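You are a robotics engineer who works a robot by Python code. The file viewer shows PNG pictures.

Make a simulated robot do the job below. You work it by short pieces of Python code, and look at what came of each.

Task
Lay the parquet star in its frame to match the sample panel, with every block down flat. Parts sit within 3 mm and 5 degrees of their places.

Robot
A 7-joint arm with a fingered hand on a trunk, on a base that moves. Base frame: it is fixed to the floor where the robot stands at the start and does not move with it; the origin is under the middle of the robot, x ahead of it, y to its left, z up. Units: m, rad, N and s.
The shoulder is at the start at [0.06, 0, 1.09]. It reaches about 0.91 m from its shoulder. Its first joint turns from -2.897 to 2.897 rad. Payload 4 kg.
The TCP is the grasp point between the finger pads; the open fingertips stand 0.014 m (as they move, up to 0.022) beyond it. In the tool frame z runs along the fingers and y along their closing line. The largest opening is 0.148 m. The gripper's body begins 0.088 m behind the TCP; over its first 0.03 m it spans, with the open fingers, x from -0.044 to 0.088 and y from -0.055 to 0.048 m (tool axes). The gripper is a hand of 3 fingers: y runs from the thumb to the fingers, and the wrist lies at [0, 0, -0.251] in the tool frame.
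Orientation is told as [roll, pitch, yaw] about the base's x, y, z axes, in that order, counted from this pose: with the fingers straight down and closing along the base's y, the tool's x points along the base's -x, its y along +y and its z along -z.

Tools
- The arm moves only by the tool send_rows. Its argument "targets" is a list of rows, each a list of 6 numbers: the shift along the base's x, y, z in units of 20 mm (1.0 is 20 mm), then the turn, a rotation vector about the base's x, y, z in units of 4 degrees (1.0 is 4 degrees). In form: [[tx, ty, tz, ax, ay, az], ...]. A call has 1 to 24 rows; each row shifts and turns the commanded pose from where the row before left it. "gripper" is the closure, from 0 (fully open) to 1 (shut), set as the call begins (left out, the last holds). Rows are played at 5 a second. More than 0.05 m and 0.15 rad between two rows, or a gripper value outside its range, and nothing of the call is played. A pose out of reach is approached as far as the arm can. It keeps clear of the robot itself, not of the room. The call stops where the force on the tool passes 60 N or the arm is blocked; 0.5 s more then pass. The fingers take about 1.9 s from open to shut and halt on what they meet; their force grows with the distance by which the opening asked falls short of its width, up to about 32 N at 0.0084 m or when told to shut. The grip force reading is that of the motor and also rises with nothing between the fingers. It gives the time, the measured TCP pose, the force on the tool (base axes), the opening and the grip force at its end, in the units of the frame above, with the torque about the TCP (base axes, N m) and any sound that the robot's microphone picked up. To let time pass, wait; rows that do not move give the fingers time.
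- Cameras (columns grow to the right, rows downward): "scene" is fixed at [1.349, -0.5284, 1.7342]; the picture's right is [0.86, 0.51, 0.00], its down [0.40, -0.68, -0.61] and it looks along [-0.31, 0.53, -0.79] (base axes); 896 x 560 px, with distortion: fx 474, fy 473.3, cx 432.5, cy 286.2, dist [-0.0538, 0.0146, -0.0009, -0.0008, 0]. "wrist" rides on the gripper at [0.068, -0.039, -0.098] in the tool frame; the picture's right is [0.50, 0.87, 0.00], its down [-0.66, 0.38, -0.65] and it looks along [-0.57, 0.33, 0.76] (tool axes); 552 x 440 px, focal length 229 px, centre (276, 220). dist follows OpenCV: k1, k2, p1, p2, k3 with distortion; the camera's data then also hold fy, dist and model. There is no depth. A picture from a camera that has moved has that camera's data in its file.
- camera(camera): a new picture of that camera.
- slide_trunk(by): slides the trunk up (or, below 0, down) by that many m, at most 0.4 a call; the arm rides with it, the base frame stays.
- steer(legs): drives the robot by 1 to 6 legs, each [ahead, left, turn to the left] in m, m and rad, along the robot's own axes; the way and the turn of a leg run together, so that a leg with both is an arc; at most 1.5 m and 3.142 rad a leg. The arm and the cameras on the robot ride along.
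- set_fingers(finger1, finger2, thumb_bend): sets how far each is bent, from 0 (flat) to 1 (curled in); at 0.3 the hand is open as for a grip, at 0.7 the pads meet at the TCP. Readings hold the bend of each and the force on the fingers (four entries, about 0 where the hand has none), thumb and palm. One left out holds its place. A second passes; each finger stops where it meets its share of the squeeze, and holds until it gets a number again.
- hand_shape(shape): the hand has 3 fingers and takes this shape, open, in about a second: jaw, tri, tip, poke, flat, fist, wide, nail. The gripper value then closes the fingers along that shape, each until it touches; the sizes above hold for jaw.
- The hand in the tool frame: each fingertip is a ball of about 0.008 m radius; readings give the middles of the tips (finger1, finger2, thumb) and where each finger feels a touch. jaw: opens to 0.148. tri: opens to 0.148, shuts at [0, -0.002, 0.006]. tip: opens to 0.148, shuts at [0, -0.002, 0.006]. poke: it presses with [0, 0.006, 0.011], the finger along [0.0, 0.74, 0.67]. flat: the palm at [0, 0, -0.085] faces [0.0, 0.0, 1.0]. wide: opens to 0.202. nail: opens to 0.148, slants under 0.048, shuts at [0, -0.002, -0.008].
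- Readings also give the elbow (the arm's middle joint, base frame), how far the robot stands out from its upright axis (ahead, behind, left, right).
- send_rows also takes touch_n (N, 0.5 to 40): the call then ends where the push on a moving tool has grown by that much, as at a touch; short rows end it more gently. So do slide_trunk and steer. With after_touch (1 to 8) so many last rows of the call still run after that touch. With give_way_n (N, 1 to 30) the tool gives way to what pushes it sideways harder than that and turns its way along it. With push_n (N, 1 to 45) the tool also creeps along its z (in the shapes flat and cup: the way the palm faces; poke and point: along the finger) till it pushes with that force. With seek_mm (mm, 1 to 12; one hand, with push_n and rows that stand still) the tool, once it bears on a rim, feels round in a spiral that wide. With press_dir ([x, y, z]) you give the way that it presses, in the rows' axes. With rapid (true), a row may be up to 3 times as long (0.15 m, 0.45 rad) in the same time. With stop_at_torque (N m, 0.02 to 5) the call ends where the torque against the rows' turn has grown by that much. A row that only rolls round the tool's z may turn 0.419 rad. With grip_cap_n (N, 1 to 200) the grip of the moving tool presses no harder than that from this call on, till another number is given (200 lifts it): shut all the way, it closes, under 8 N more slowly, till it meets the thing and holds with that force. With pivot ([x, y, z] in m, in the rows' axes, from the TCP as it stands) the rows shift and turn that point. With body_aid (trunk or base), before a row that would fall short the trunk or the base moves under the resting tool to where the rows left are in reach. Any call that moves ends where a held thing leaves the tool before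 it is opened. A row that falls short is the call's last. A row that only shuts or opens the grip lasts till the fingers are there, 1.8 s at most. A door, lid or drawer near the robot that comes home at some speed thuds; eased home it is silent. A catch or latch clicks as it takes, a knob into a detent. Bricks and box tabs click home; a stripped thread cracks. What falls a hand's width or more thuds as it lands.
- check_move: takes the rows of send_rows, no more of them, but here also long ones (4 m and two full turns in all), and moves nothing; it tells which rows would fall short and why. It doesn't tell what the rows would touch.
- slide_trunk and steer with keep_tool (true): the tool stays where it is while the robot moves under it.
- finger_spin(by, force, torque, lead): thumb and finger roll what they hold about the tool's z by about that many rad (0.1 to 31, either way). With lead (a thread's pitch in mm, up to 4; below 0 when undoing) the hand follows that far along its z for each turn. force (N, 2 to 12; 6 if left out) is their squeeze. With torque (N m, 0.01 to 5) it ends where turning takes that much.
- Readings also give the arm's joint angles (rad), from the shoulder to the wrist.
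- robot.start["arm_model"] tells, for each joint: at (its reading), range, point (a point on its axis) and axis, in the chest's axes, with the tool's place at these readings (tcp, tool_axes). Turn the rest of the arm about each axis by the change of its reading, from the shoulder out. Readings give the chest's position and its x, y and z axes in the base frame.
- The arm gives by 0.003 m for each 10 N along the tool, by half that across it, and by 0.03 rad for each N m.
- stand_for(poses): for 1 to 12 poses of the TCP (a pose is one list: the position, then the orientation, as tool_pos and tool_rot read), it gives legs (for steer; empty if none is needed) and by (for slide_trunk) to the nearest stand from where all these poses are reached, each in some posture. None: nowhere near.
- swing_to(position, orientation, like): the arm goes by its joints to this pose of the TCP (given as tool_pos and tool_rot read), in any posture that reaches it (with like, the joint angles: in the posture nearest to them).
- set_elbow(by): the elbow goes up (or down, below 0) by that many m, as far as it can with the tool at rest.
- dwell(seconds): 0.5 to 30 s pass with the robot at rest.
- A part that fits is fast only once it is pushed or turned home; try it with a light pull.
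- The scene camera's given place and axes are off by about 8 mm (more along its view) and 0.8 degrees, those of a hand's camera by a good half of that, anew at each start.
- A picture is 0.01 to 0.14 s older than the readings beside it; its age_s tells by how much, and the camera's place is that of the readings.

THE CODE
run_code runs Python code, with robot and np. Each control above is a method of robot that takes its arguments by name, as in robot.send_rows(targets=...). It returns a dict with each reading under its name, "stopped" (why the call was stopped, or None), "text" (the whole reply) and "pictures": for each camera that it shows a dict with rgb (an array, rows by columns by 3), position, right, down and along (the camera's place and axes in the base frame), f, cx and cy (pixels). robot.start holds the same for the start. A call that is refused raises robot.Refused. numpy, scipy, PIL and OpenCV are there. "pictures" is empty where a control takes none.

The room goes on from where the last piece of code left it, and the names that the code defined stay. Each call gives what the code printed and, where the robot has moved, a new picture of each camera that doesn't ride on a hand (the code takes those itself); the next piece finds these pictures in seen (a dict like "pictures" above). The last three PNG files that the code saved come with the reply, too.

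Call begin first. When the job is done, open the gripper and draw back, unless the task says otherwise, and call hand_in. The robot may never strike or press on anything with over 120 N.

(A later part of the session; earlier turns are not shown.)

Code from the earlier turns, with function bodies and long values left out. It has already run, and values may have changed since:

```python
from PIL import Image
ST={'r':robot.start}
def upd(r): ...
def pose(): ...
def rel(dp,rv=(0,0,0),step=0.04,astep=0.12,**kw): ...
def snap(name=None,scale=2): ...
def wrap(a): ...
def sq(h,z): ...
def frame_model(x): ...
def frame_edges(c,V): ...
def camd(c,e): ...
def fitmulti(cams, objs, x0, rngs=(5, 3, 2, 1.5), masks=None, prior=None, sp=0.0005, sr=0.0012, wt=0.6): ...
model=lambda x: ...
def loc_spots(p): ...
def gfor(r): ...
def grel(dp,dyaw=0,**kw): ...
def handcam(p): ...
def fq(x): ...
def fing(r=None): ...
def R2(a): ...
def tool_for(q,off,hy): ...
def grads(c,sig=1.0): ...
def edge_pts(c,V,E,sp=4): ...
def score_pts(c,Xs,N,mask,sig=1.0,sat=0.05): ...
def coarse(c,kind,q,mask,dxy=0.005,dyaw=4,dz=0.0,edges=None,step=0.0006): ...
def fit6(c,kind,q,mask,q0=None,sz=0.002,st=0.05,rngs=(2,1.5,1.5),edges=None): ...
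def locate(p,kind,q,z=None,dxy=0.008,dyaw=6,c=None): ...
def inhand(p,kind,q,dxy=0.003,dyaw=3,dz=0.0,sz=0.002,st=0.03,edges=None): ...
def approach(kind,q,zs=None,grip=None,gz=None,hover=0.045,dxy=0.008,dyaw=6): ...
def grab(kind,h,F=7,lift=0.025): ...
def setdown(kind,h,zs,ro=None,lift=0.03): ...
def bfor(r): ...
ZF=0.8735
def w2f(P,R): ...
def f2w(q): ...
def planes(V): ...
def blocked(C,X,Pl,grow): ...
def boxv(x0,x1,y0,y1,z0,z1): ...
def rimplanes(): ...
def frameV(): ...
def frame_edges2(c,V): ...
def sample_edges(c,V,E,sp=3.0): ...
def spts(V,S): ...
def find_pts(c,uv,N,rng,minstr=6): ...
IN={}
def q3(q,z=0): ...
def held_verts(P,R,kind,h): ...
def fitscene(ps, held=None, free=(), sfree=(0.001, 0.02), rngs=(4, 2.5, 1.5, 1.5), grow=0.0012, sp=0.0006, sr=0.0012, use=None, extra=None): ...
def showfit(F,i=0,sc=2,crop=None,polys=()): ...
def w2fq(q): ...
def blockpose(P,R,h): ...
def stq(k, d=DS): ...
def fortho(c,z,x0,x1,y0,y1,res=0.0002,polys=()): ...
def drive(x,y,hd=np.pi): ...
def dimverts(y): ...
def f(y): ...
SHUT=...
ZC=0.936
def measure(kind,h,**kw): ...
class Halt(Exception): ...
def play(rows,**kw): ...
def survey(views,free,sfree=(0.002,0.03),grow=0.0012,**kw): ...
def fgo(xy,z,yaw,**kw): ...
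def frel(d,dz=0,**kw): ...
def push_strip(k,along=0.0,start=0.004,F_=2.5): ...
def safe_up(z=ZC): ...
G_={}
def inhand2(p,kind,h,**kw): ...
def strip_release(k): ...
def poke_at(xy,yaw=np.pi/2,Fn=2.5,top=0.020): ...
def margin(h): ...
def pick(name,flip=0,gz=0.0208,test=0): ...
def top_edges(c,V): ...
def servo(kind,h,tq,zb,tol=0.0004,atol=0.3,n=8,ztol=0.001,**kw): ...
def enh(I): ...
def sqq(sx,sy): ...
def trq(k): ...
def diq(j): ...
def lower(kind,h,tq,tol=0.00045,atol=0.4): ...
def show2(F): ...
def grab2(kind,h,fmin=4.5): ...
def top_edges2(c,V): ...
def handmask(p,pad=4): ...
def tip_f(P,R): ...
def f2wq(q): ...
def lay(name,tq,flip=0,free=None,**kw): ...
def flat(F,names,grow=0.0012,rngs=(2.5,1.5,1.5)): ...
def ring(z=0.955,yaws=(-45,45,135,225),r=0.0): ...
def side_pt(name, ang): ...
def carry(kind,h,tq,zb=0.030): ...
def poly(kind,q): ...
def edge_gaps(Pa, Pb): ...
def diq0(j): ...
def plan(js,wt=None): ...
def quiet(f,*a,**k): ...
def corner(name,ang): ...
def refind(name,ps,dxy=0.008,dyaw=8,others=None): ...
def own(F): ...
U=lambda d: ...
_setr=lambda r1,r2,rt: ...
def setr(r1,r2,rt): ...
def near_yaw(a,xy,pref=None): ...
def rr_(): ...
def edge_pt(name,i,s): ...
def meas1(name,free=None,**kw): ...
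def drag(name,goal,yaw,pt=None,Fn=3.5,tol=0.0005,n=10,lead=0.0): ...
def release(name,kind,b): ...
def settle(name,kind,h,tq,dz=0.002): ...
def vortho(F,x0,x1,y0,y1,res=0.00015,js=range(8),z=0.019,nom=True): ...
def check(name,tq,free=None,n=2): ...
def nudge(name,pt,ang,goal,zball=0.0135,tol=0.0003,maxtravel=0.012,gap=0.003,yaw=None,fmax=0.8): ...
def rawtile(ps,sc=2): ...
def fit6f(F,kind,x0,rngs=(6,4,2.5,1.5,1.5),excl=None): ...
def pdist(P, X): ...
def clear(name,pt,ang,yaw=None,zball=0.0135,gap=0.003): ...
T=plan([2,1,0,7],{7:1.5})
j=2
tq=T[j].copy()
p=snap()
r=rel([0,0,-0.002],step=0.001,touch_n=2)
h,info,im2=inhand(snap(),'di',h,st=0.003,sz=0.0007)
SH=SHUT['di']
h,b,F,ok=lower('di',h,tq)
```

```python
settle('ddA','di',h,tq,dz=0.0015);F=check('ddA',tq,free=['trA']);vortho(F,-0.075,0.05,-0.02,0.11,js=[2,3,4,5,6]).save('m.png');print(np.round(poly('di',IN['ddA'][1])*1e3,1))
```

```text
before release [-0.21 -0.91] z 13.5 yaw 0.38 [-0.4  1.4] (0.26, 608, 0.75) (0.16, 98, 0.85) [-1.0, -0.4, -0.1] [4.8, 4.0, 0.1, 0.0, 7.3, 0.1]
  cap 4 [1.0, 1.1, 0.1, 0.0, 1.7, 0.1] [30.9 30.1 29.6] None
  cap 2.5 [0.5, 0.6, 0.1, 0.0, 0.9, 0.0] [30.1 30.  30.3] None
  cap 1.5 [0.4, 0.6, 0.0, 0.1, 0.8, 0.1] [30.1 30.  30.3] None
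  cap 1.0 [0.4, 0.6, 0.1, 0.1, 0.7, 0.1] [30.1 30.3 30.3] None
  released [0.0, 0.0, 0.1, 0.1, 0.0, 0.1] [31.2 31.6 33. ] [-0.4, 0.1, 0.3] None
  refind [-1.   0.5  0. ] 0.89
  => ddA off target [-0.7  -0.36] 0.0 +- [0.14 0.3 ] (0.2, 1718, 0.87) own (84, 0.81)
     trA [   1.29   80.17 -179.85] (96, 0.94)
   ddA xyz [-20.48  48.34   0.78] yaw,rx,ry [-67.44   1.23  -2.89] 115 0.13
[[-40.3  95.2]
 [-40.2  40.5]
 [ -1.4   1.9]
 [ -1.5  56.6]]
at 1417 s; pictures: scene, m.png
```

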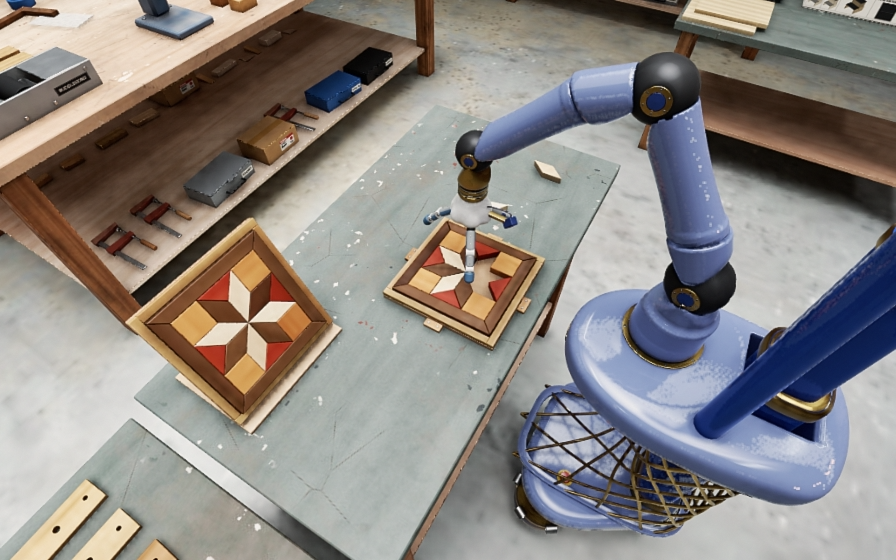

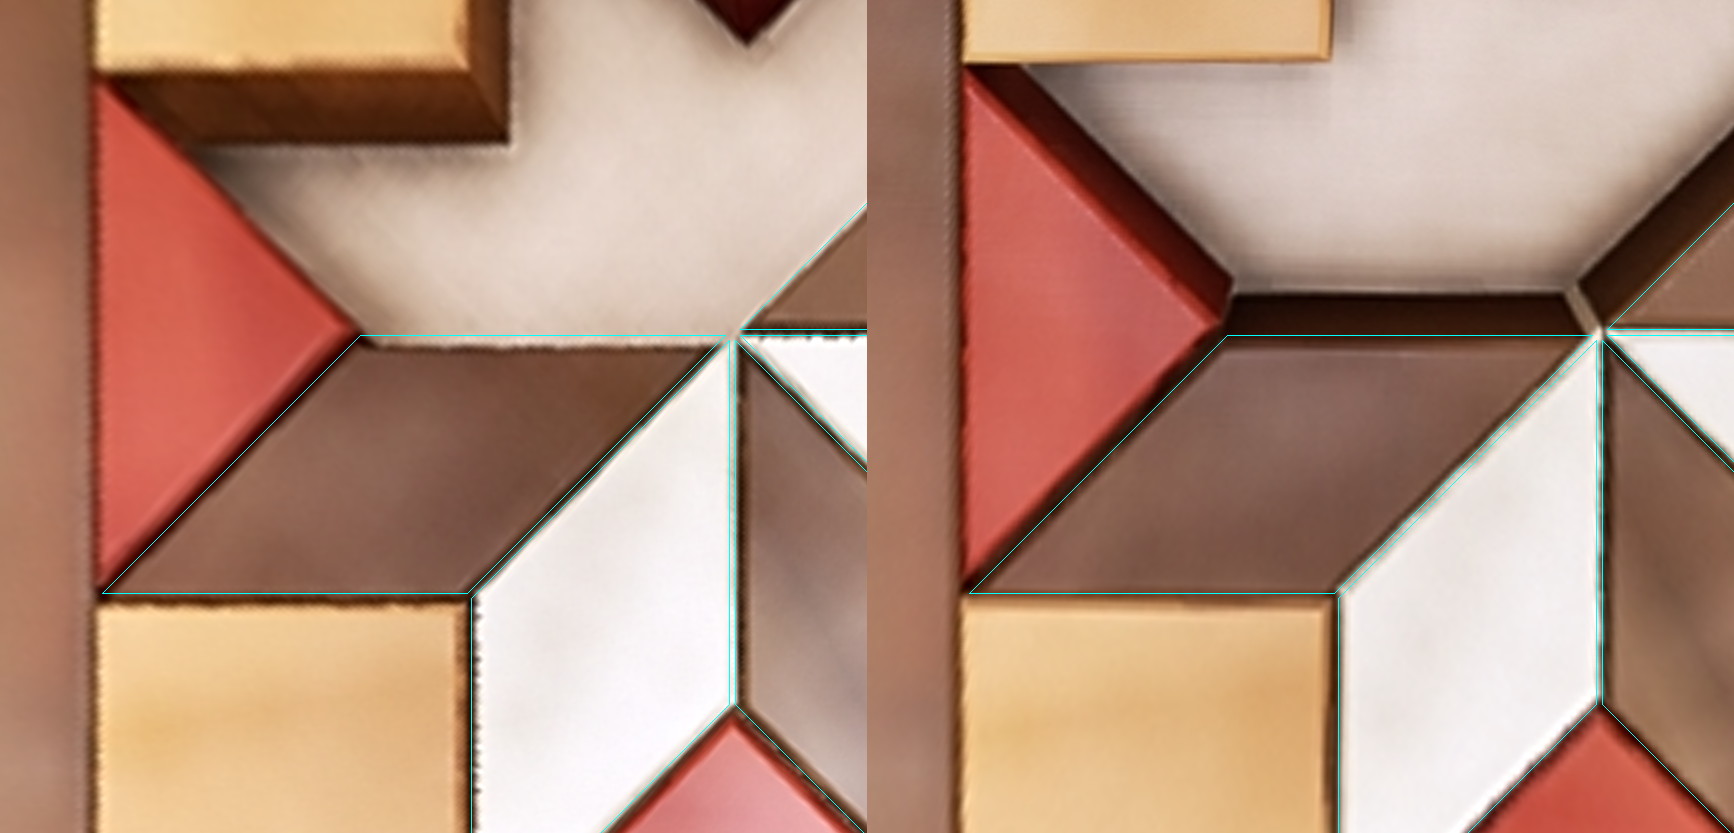

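```python
def probe(xy,yaw,Fn=3.0):
    quiet(poke_at,xy,yaw,Fn=1.8)
    r=upd(robot.send_rows(targets=[[0]*6]*8,push_n=Fn,press_dir=[0,0,-1]))
    z=r['tool_pos'][2]-ZF;f=r['finger forces'][4];t=r['fingertips'][2]
    F=fitscene([snap()]);zc=F['tp'][0][0][2]
    rel([0,0,0.004],step=0.001);rel([0,0,0.008],step=0.004)
    return round(z*1e3,2),round(zc*1e3,2),f,r.get('mean force'),t
for nm,xy in [('sqA',(-0.055,0.06)),('ddA mid',(-0.021,0.048)),('ddA +x',(-0.009,0.035)),('ddA out',(-0.032,0.072)),('dlA',(-0.035,0.015)),('trA',(0.0,0.075))]:
    print(nm,probe(xy,np.radians(20)))
safe_up(ZF+0.07)
```

```text
touch [1.0059, 0.1482, 0.9065] [-0.1, 0.3, 1.3]
sqA (32.9, np.float64(33.49), 2.3, [-0.13, 0.08, 2.57], [0.0002, 0.0, 0.0053])
  touch [1.0401, 0.1353, 0.9069] [0.7, 0.2, 0.4]
ddA mid (33.3, np.float64(33.79), 3.2, [0.48, -0.46, 2.59], [0.0002, 0.0, 0.0053])
  touch [1.0521, 0.1229, 0.9069] [0.6, -0.2, 1.6]
ddA +x (33.4, np.float64(33.54), 2.9, [-0.36, -0.57, 2.6], [0.0002, 0.0, 0.0053])
  touch [1.0308, 0.161, 0.9068] [-0.3, 0.1, 0.7]
ddA out (33.1, np.float64(33.46), 3.4, [0.35, -0.57, 2.43], [-0.0004, 0.0009, 0.0059])
  touch [1.0261, 0.1058, 0.9074] [0.8, -0.4, 1.1]
dlA (33.8, np.float64(32.93), 3.8, [0.25, 0.11, 2.57], [0.0007, -0.0002, 0.0053])
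  touch [1.0627, 0.1632, 0.9076] [0.1, -0.3, 0.5]
trA (34.0, np.float64(33.56), 3.4, [0.21, -0.48, 2.93], [0.0007, -0.0002, 0.0053])
at 1464 s; pictures: scene
```

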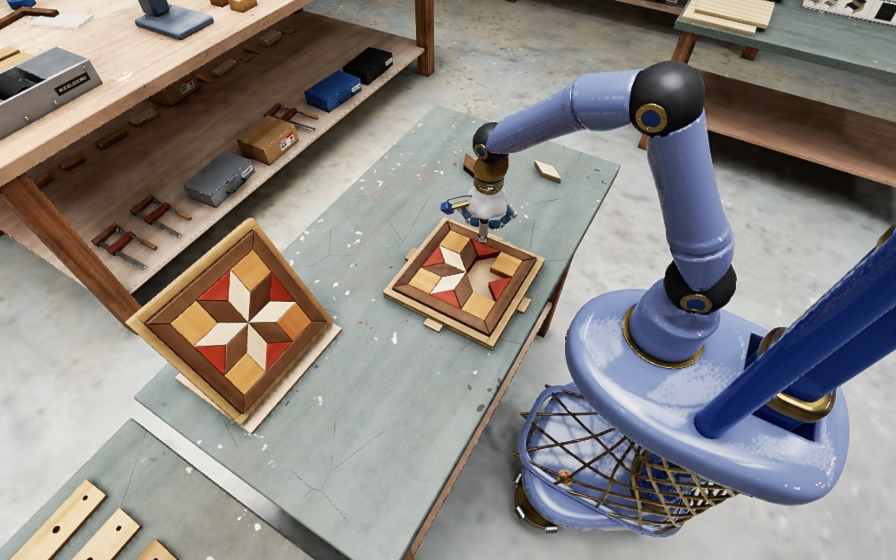

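```python
upd(robot.hand_shape(shape='wide'));fgo((0.02,0.0),0.07,np.radians(20))
def survey2(free,yaws,c=(0.035,0.012),z=0.068,sf=(0.0006,0.012)):
    if ST['r']['shape']!='wide': upd(robot.hand_shape(shape='wide'))
    ps=[]
    for y in yaws: fgo(c,z,np.radians(y));ps.append(snap())
    F=fitscene(ps,free=free,sfree=sf,rngs=(2.5,1.5,1.5));F['ps']=ps;print(F['info'])
    for k,v in F['q'].items(): print(' ',k,np.round(IN[k][1]*[1e3,1e3,57.3],2),'->',np.round(v*[1e3,1e3,57.3],2),np.round(F['sdq'][k]*[1e3,1e3,57.3],2),own(F).get(k))
    return F
F=survey2(['ddA','trA','sqC','trB','sqB','ddD'],[-50,30,110,190]);show2(F)
```

```text
(0.19, 3752, 0.89)
  ddA [-20.87  48.58 -67.4 ] -> [-20.83  48.77 -67.24] [0.1  0.19 0.18] (188, 0.92)
  trA [   1.29   80.17 -179.86] -> [   0.85   79.74 -179.95] [0.09 0.07 0.17] (255, 0.96)
  sqC [6.799e+01 6.837e+01 2.000e-02] -> [6.804e+01 6.844e+01 5.000e-02] [0.08 0.09 0.19] (240, 0.91)
  trB [79.69  0.55 89.9 ] -> [79.62  0.72 89.82] [0.08 0.1  0.18] (201, 0.97)
  sqB [  67.8   -68.36 -179.8 ] -> [  67.46  -68.31 -179.87] [0.09 0.09 0.21] (206, 0.92)
  ddD [ 19.6  -48.2  -67.91] -> [ 20.27 -48.56 -67.89] [0.13 0.16 0.15] (195, 0.98)
at 1475 s; pictures: scene, m.png
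```

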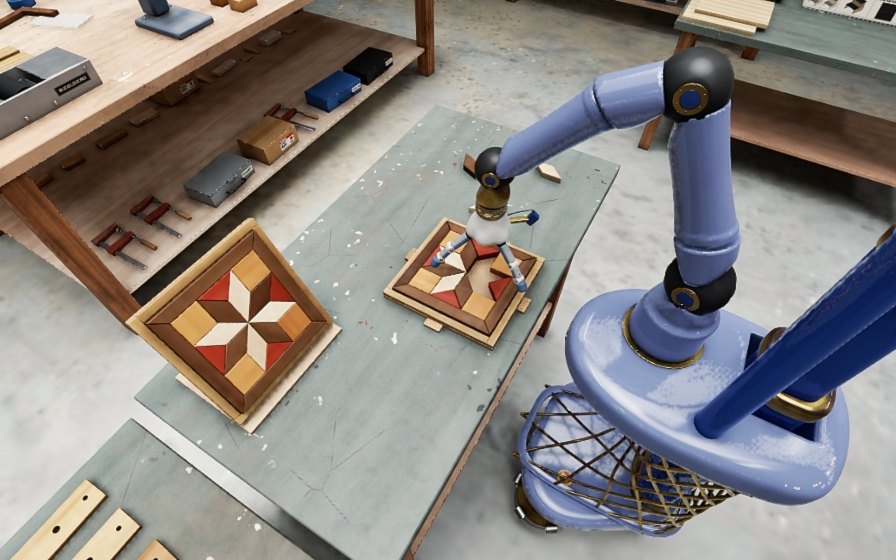

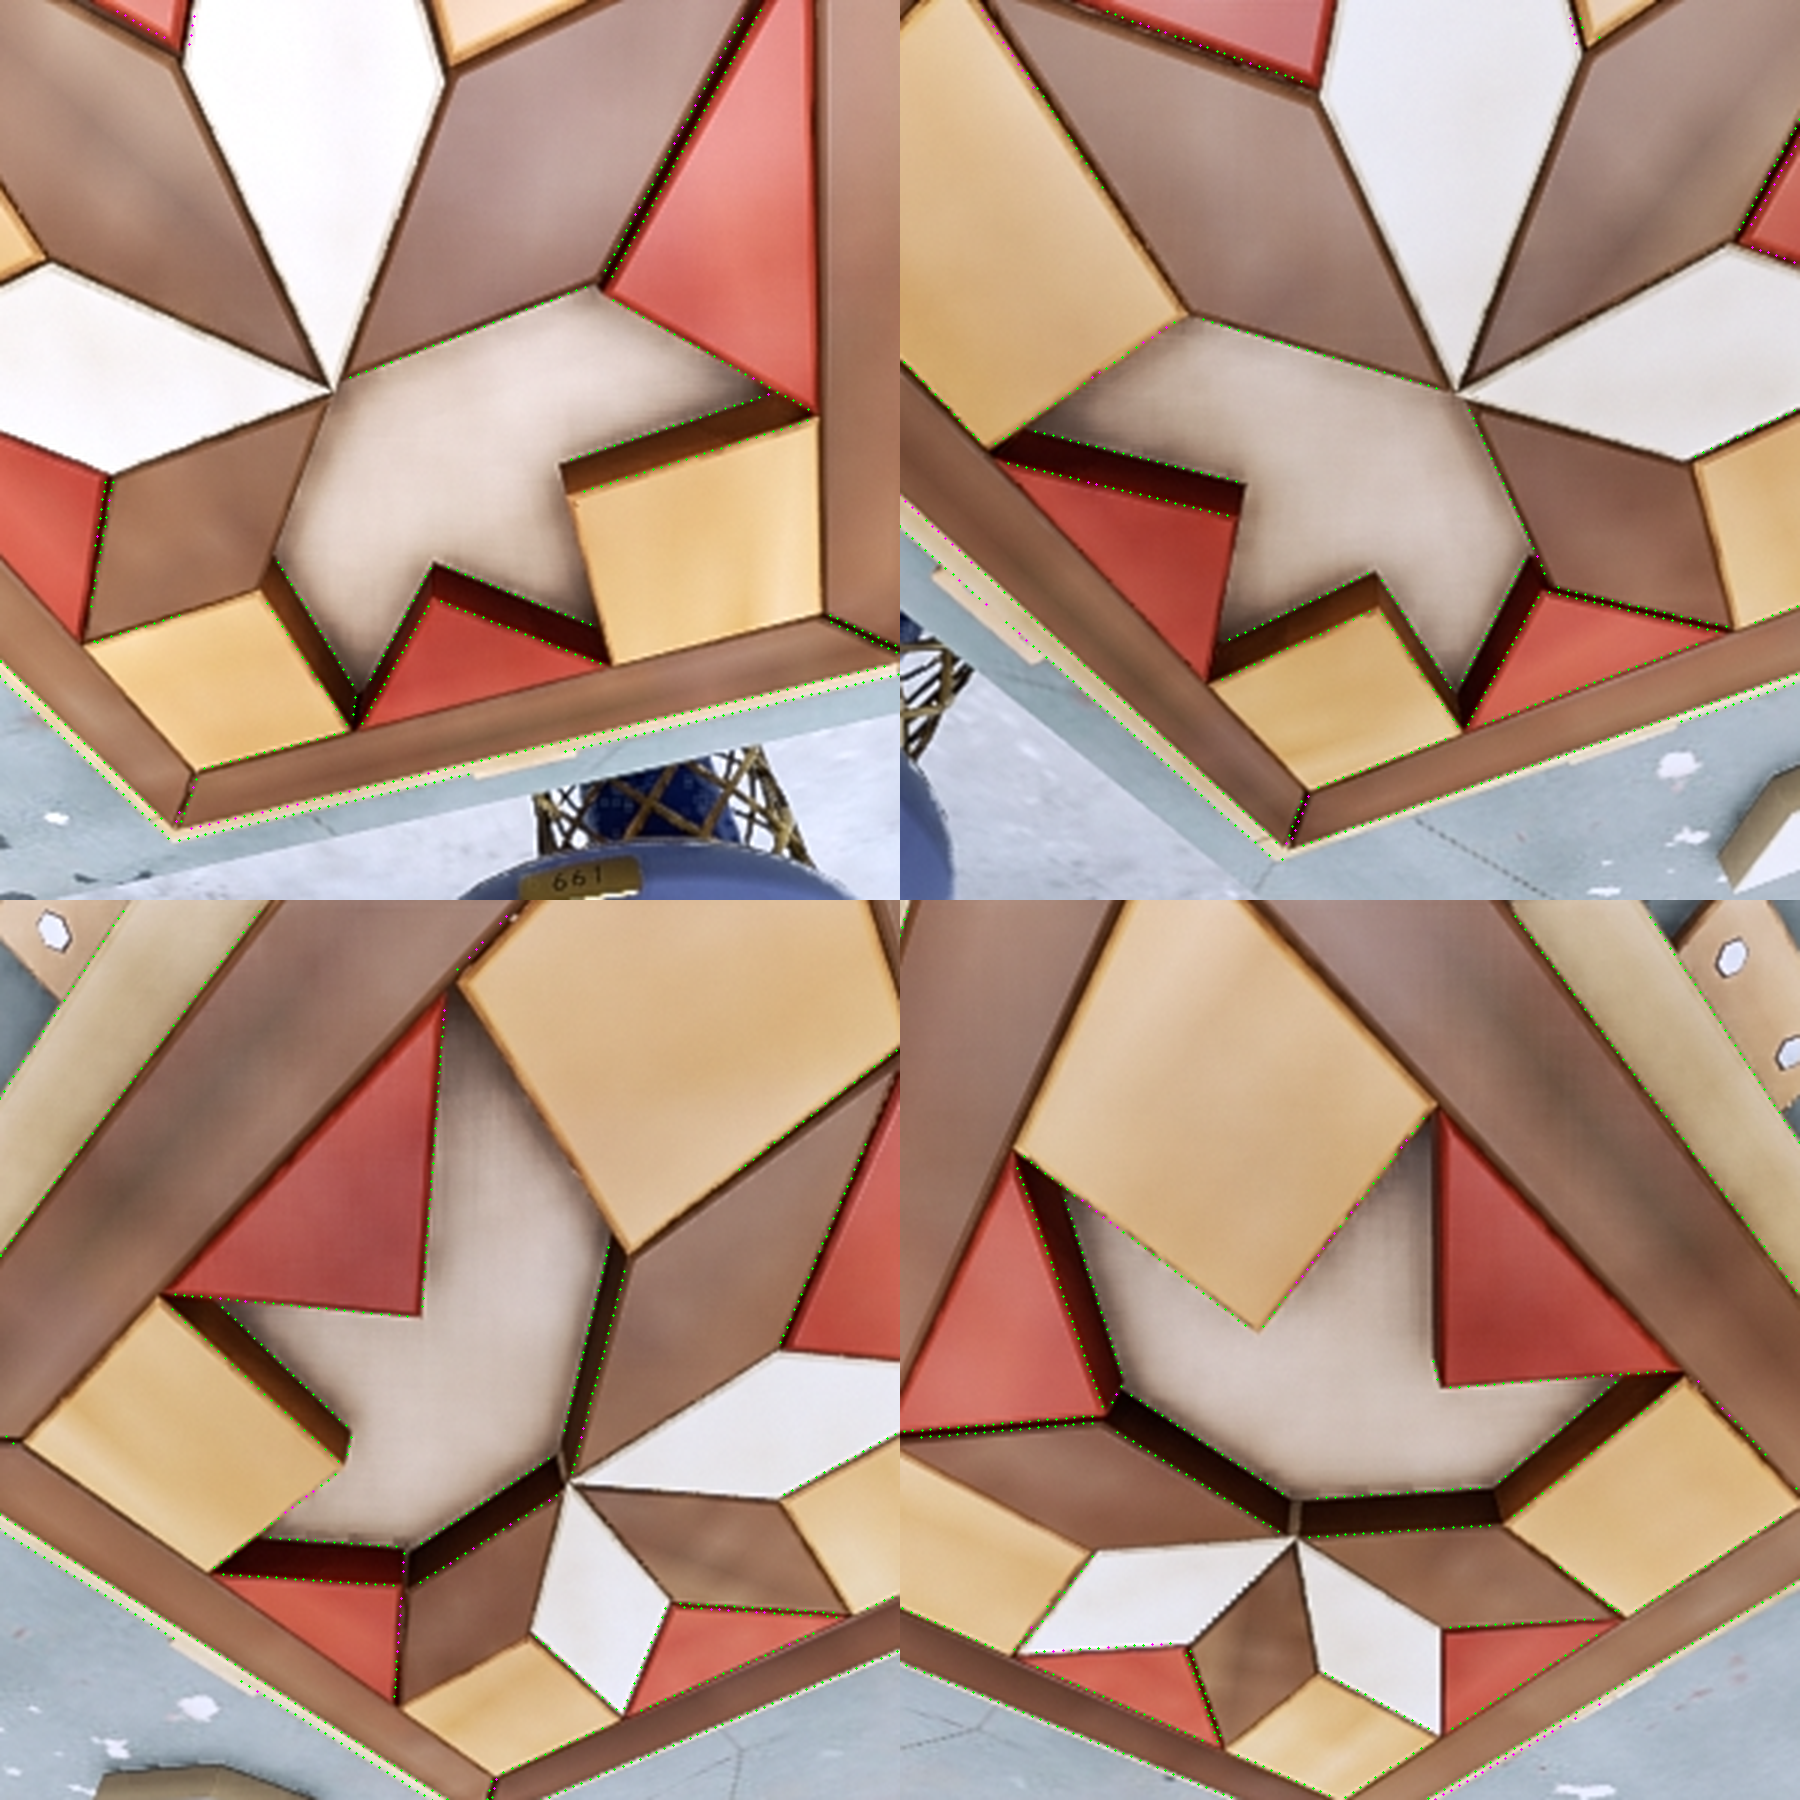

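```python
for k,v in F['q'].items(): IN[k][1]=v
T=plan([1,0,7],{7:1.5})
j=1;tq=T[j].copy();tq[2]=wrap(tq[2]-np.pi);G_['tq']=tq;print(np.round(tq*[1e3,1e3,57.296],2))
drive(1.545,0.29);rel([0,0,0],grip_cap_n=12)
h=pick('dlC',flip=np.pi)
print(ST['r']['joint angles'])
h=carry('di',h,tq,zb=0.03);h,b,F,ok=lower('di',h,tq);print(ok)
showfit(F,sc=3).save('m.png')
```

```text
slot 1 dev [-0.23 -0.18] -0.37 gaps [0.6 1.  1.2 1.6 1.2 1.8 0.9 1.3]
  slot 0 dev [0.55 0.59] 0.06 gaps [0.9 0.7 1.1 1.1 1.3 0.9 1.7 1.5]
  slot 7 dev [ 0.6  -0.12] -0.13 gaps [1.3 1.6 1.4 1.4 1.5 1.3 1.5 1.7]
[  19.57   47.63 -112.87]
base [1.5439, 0.286, -3.142]
found xyz [1005.42  320.58    1.05] yaw,rx,ry [214.37] (0.11, 163, 0.83, 0.75)
  pre xyz [  1.94  -1.24 -21.01] yaw,rx,ry [ 0.01  0.13 -0.04] (0.17, 168, 0.72, 0.73)
  pre xyz [ -0.93  -2.13 -20.26] yaw,rx,ry [ 0.25  0.2  -0.12] (0.14, 176, 0.82, 0.73)
  grip 0.028 0.028 [4.5, 4.2, 0.0, 0.0, 7.3, 0.0]
  shut xyz [ -0.33  -1.89 -21.27] yaw,rx,ry [ 0.12  1.3  -0.74] (0.11, 144, 0.99, 0.68)
  lifted xyz [ -0.47  -2.23 -21.38] yaw,rx,ry [ 0.22  0.19 -0.63] (0.07, 146, 0.99, 0.69) [4.6, 4.3, 0.0, 0.0, 7.4, 0.0]
  margin 3.4
[0.368, 0.567, 0.398, 1.717, -0.274, 0.906, -2.019]
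  carried xyz [ -0.26  -2.3  -21.4 ] yaw,rx,ry [ 0.23  0.08 -0.8 ] (0.13, 145, 0.88) 0.6 [0.131, 0.476, 0.599, 1.908, -0.346, 0.866, -2.08] [4.4, 4.3, 0.0, 0.0, 7.4, 0.0]
  z 30.0 err [-2.25  0.35] yaw 0.23 tilt [-0.6  0.5] (0.14, 633, 0.93) (0.09, 101, 0.86) F [-0.3, -0.5, -0.6]
  z 22.6 err [ 0.15 -0.9 ] yaw 0.19 tilt [-0.6  0.5] (0.17, 677, 0.9) (0.09, 100, 0.89) F [-0.7, 0.6, -0.4]
  z 23.1 err [0.35 0.33] yaw 0.23 tilt [-0.7  0.6] (0.16, 655, 0.93) (0.09, 101, 0.88) F [-0.2, 0.6, 0.0]
  z 23.1 err [0.35 0.32] yaw 0.23 tilt [-0.7  0.6] (0.16, 653, 0.92) (0.09, 101, 0.88) F [-0.2, 0.6, 0.0]
  z 15.9 err [ 0.31 -1.25] yaw 0.09 tilt [-0.8  0.6] (0.2, 655, 0.86) (0.12, 100, 0.9) F [-0.1, 0.3, 0.5]
  z 15.6 err [ 0.59 -0.03] yaw 0.12 tilt [-0.8  0.6] (0.22, 666, 0.88) (0.11, 99, 0.9) F [1.2, -0.2, -0.5]
  z 15.8 err [ 0.1  -0.34] yaw 0.2 tilt [-0.7  0.6] (0.2, 665, 0.88) (0.1, 100, 0.91) F [-0.1, 0.2, -0.1]
True
at 1494 s; pictures: scene, m.png
```

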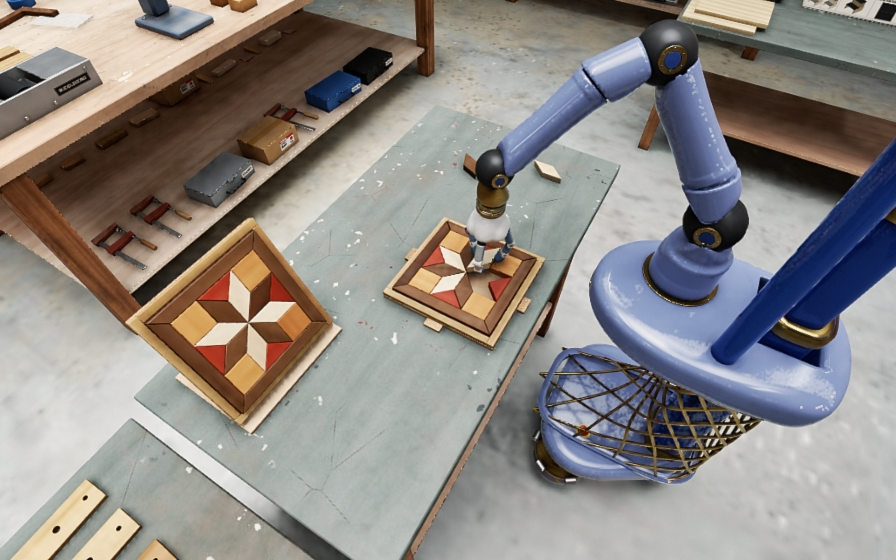

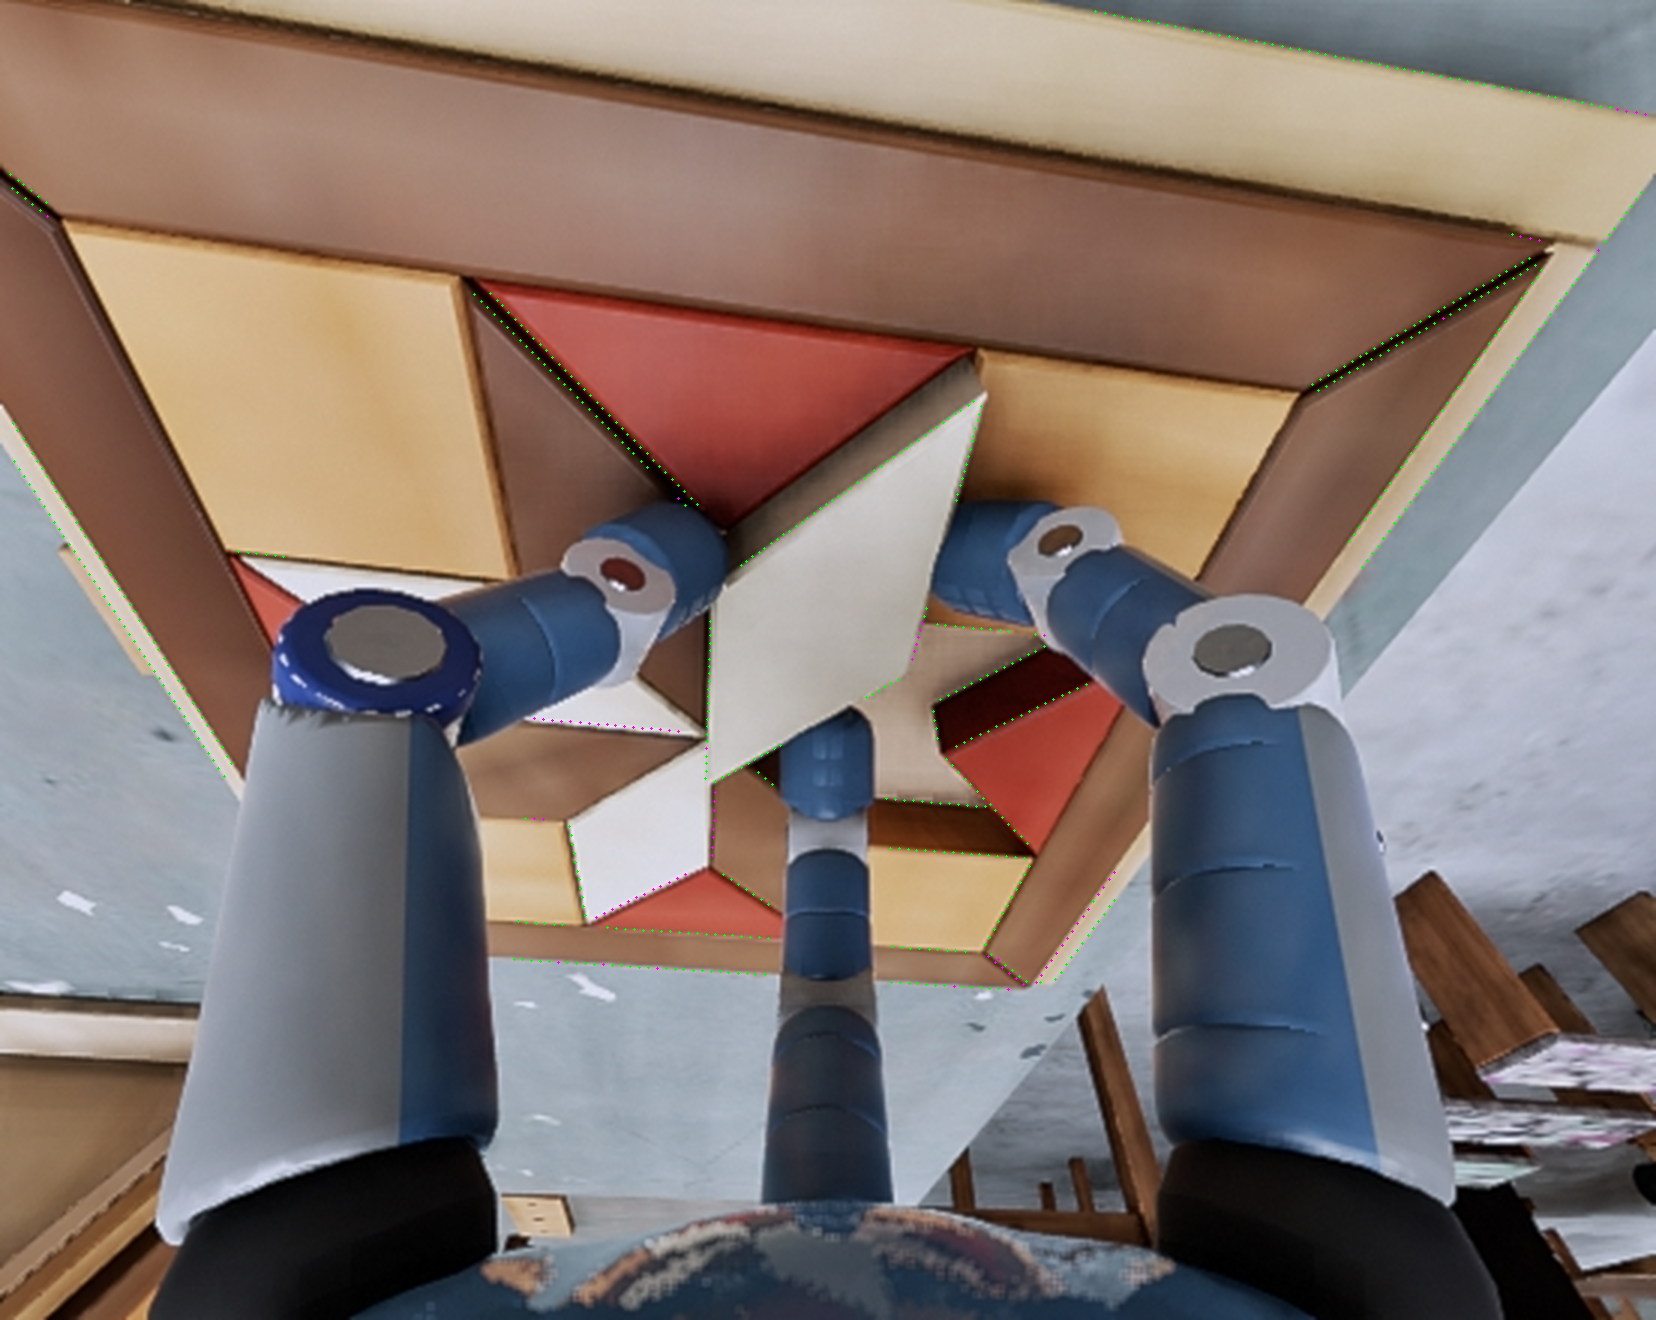

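```python
settle('dlC','di',h,tq,dz=0.002);F=check('dlC',tq,free=['trA','ddD']);vortho(F,-0.045,0.08,-0.03,0.10,js=[1,2,3,4,5,6]).save('m.png');print(np.round(poly('di',IN['dlC'][1])*1e3,1))
```

```text
before release [-0.08 -0.5 ] z 13.9 yaw 0.19 [-0.7  0.6] (0.21, 662, 0.87) (0.1, 99, 0.91) [-0.3, 0.1, -0.2] [4.3, 4.3, 0.0, 0.0, 7.3, 0.1]
  cap 4 [0.8, 0.9, 0.0, 0.1, 1.5, 0.1] [30.2 30.7 30.5] None
  cap 2.5 [0.4, 0.5, 0.1, 0.0, 0.9, 0.0] [30.2 30.7 30.9] None
  cap 1.5 [0.5, 0.4, 0.1, 0.1, 0.9, 0.0] [30.2 30.7 30.9] None
  cap 1.0 [0.4, 0.5, 0.0, 0.1, 0.8, 0.1] [30.2 30.7 30.9] None
  released [0.1, 0.0, 0.1, 0.1, 0.1, 0.0] [32.9 32.4 32.3] [-0.1, -0.2, 0.1] None
  refind [0. 0. 0.] 0.84
  => dlC off target [-0.23 -0.74] -0.31 +- [0.1  0.16] (0.19, 1824, 0.88) own (146, 0.97)
     trA [   0.94   79.84 -179.9 ] (30, 1.0)
     ddD [ 20.08 -48.51 -68.2 ] (119, 0.94)
   dlC xyz [19.84 48.01 -0.14] yaw,rx,ry [-1.1244e+02  4.7000e-01  2.0000e-02] 139 0.1
[[39.2 93.3]
 [ 0.1 55.1]
 [-0.5  0.4]
 [38.6 38.6]]
at 1510 s; pictures: scene, m.png
```

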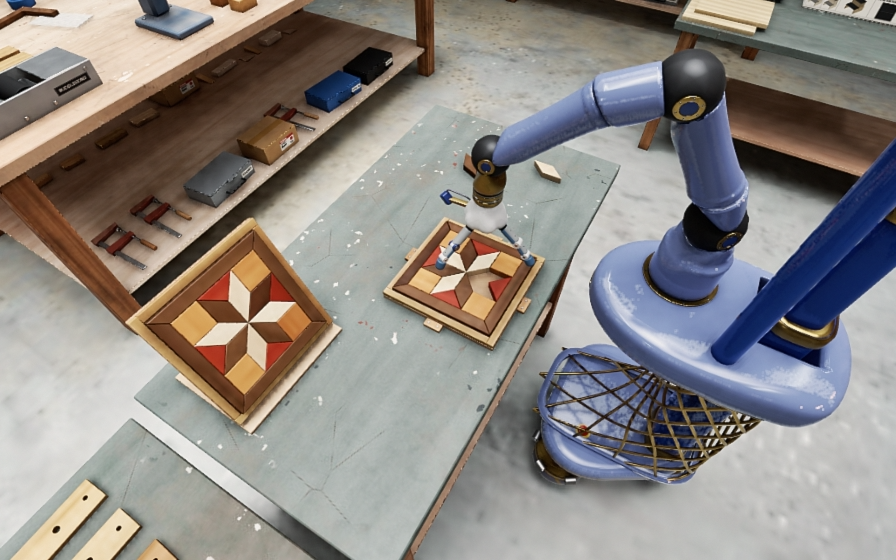

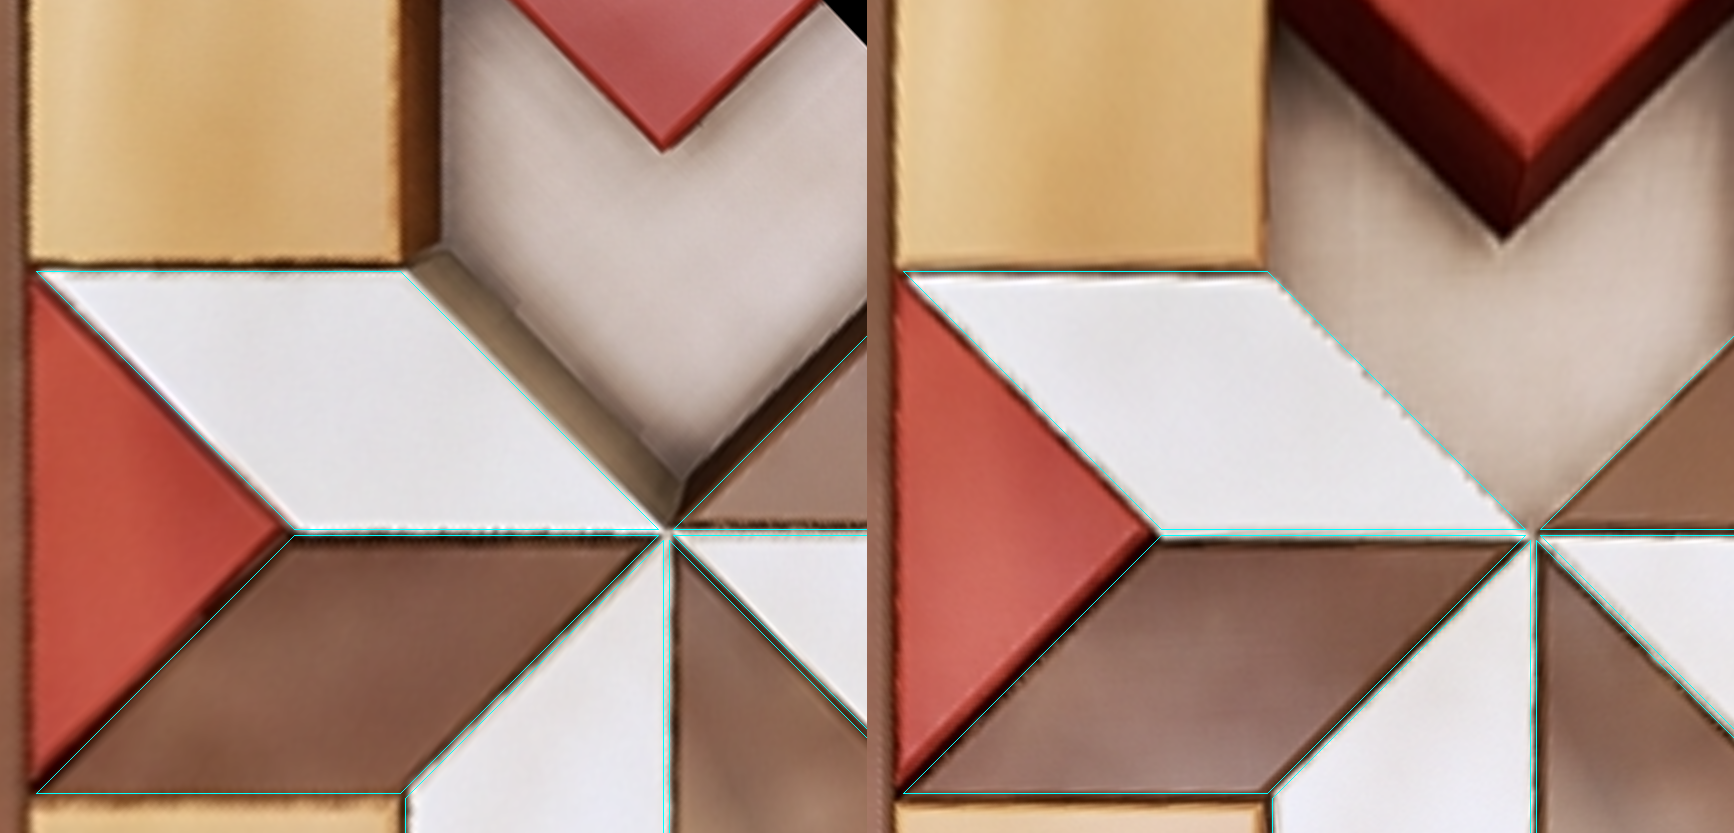

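```python
T=plan([0,7],{7:1.5})
j=0;tq=T[j].copy();tq[2]=wrap(tq[2]-np.pi);G_['tq']=tq;print(np.round(tq*[1e3,1e3,57.296],2))
rel([0,0,0],grip_cap_n=12)
h=pick('ddC',flip=np.pi)
print(ST['r']['joint angles'])
h=carry('di',h,tq,zb=0.03);h,b,F,ok=lower('di',h,tq);print(ok)
showfit(F,sc=3).save('m.png')
```

```text
slot 0 dev [0.62 0.62] -0.0 gaps [0.8 0.6 1.1 1.1 1.1 0.5 1.7 1.5]
  slot 7 dev [ 0.6  -0.09] -0.21 gaps [1.3 1.6 1.4 1.4 1.7 1.2 1.5 1.7]
[  48.42   20.42 -157.5 ]
found xyz [885.96 452.25   1.21] yaw,rx,ry [133.03] (0.07, 162, 0.98, 0.83)
  pre xyz [ -0.52  -1.33 -19.35] yaw,rx,ry [-0.12 -0.07 -0.01] (0.1, 175, 0.82, 0.81)
  pre xyz [  0.15  -2.21 -20.6 ] yaw,rx,ry [-0.09 -0.03 -0.  ] (0.12, 172, 0.82, 0.81)
  grip 0.028 0.028 [4.0, 4.9, 0.0, 0.0, 7.3, 0.0]
  shut xyz [  0.26  -2.37 -20.16] yaw,rx,ry [ 0.11 -0.7  -0.07] (0.12, 141, 0.81, 0.73)
  lifted xyz [  0.59  -2.54 -20.25] yaw,rx,ry [-0.01 -2.13 -0.21] (0.14, 141, 0.89, 0.71) [4.0, 4.9, 0.0, 0.0, 7.2, 0.0]
  margin 3.5
[0.333, 1.002, 0.148, 0.857, -0.127, 1.293, -0.97]
  carried xyz [  0.89  -2.51 -20.36] yaw,rx,ry [-0.07 -2.41 -0.21] (0.16, 139, 0.8) 0.65 [-0.005, 0.41, 0.52, 1.988, -0.279, 0.803, -1.262] [4.0, 4.7, 0.1, 0.1, 7.3, 0.0]
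  z 31.9 err [-0.66  0.37] yaw 0.43 tilt [2.3 1.1] (0.24, 611, 0.83) (0.22, 96, 0.78) F [-0.3, -0.3, -1.0]
  z 22.6 err [0.23 0.06] yaw 0.32 tilt [2.3 1.1] (0.25, 568, 0.84) (0.24, 95, 0.75) F [-0.5, -0.3, -0.4]
  z 22.6 err [0.21 0.04] yaw 0.35 tilt [2.3 1.1] (0.25, 570, 0.84) (0.21, 96, 0.71) F [-0.5, -0.3, -0.4]
  z 17.8 err [-0.42 -0.13] yaw 0.34 tilt [2.3 1. ] (0.25, 589, 0.82) (0.26, 96, 0.75) F [-1.0, 0.2, 1.8]
  z 16.0 err [-0.38 -0.03] yaw 0.29 tilt [2.4 1. ] (0.24, 590, 0.8) (0.18, 95, 0.78) F [-1.2, 0.5, 0.5]
True
at 1531 s; pictures: scene, m.png
```

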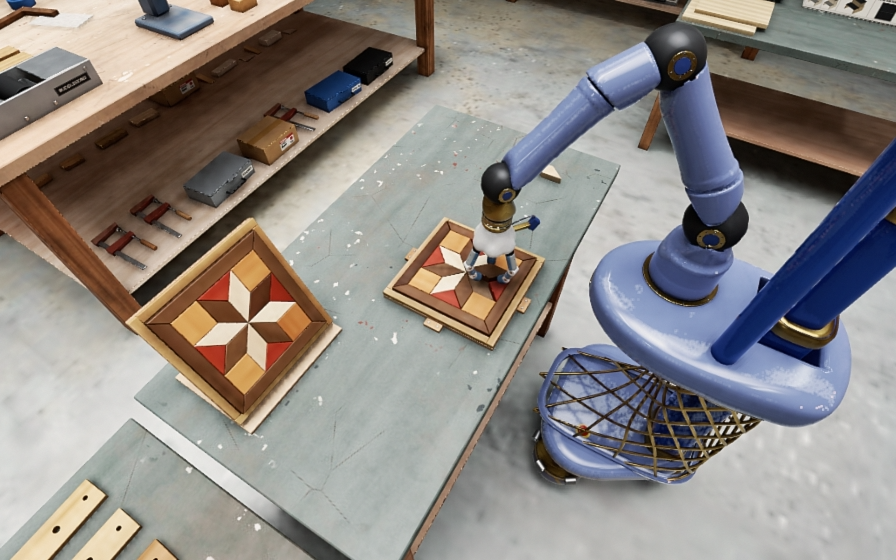

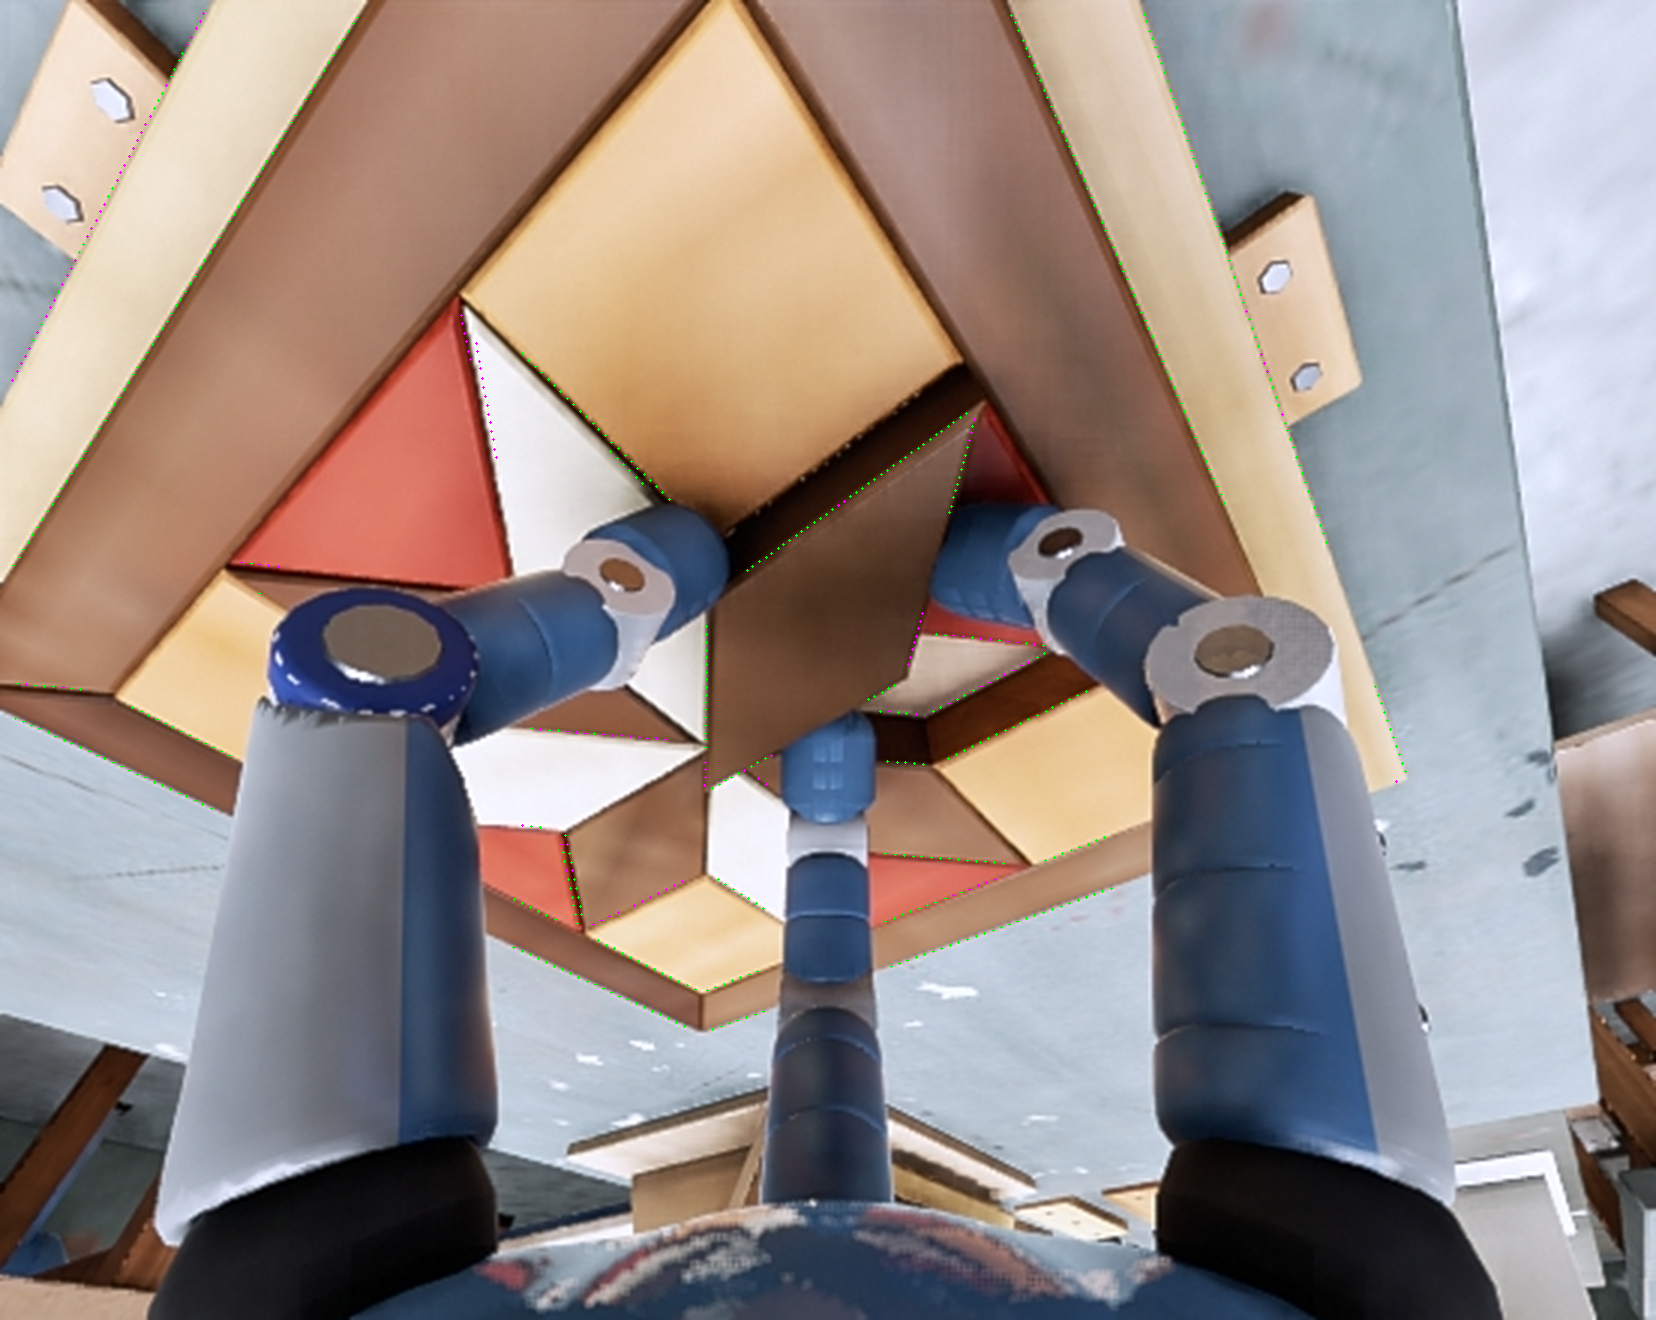

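```python
frel([-0.0003,0]);settle('ddC','di',h,tq,dz=0.002);F=check('ddC',tq,free=['trB','ddD']);vortho(F,-0.02,0.11,-0.06,0.065,js=[0,1,2,3,4,5,6]).save('m.png');print(np.round(poly('di',IN['ddC'][1])*1e3,1))
```

```text
touch [1.1109, 0.1058, 0.9077] [-0.7, -0.8, 1.9]
  before release [-1.92  0.26] z 14.9 yaw -0.67 [2.5 0.9] (0.22, 580, 0.84) (0.12, 96, 0.85) [0.3, -0.2, -0.6] [1.1, 1.5, 0.0, 0.1, 1.5, 0.0]
Traceback (most recent call last):
  File "code121", line 1, in <module>
    frel([-0.0003,0]);settle('ddC','di',h,tq,dz=0.002);F=check('ddC',tq,free=['trB','ddD']);vortho(F,-0.02,0.11,-0.06,0.065,js=[0,1,2,3,4,5,6]).save('m.png');print(np.round(poly('di',IN['ddC'][1])*1e3,1))
                      ~~~~~~^^^^^^^^^^^^^^^^^^^^^^^^^^
  File "code96", line 17, in settle
    if b[2]>0.0178 or np.linalg.norm(b[:2]-tq[:2])>0.0014: showfit(F,sc=3).save('m.png');raise Halt('not seated')
                                                                                         ^^^^^^^^^^^^^^^^^^^^^^^^
Halt: not seated
at 1533 s; pictures: scene, m.png
```

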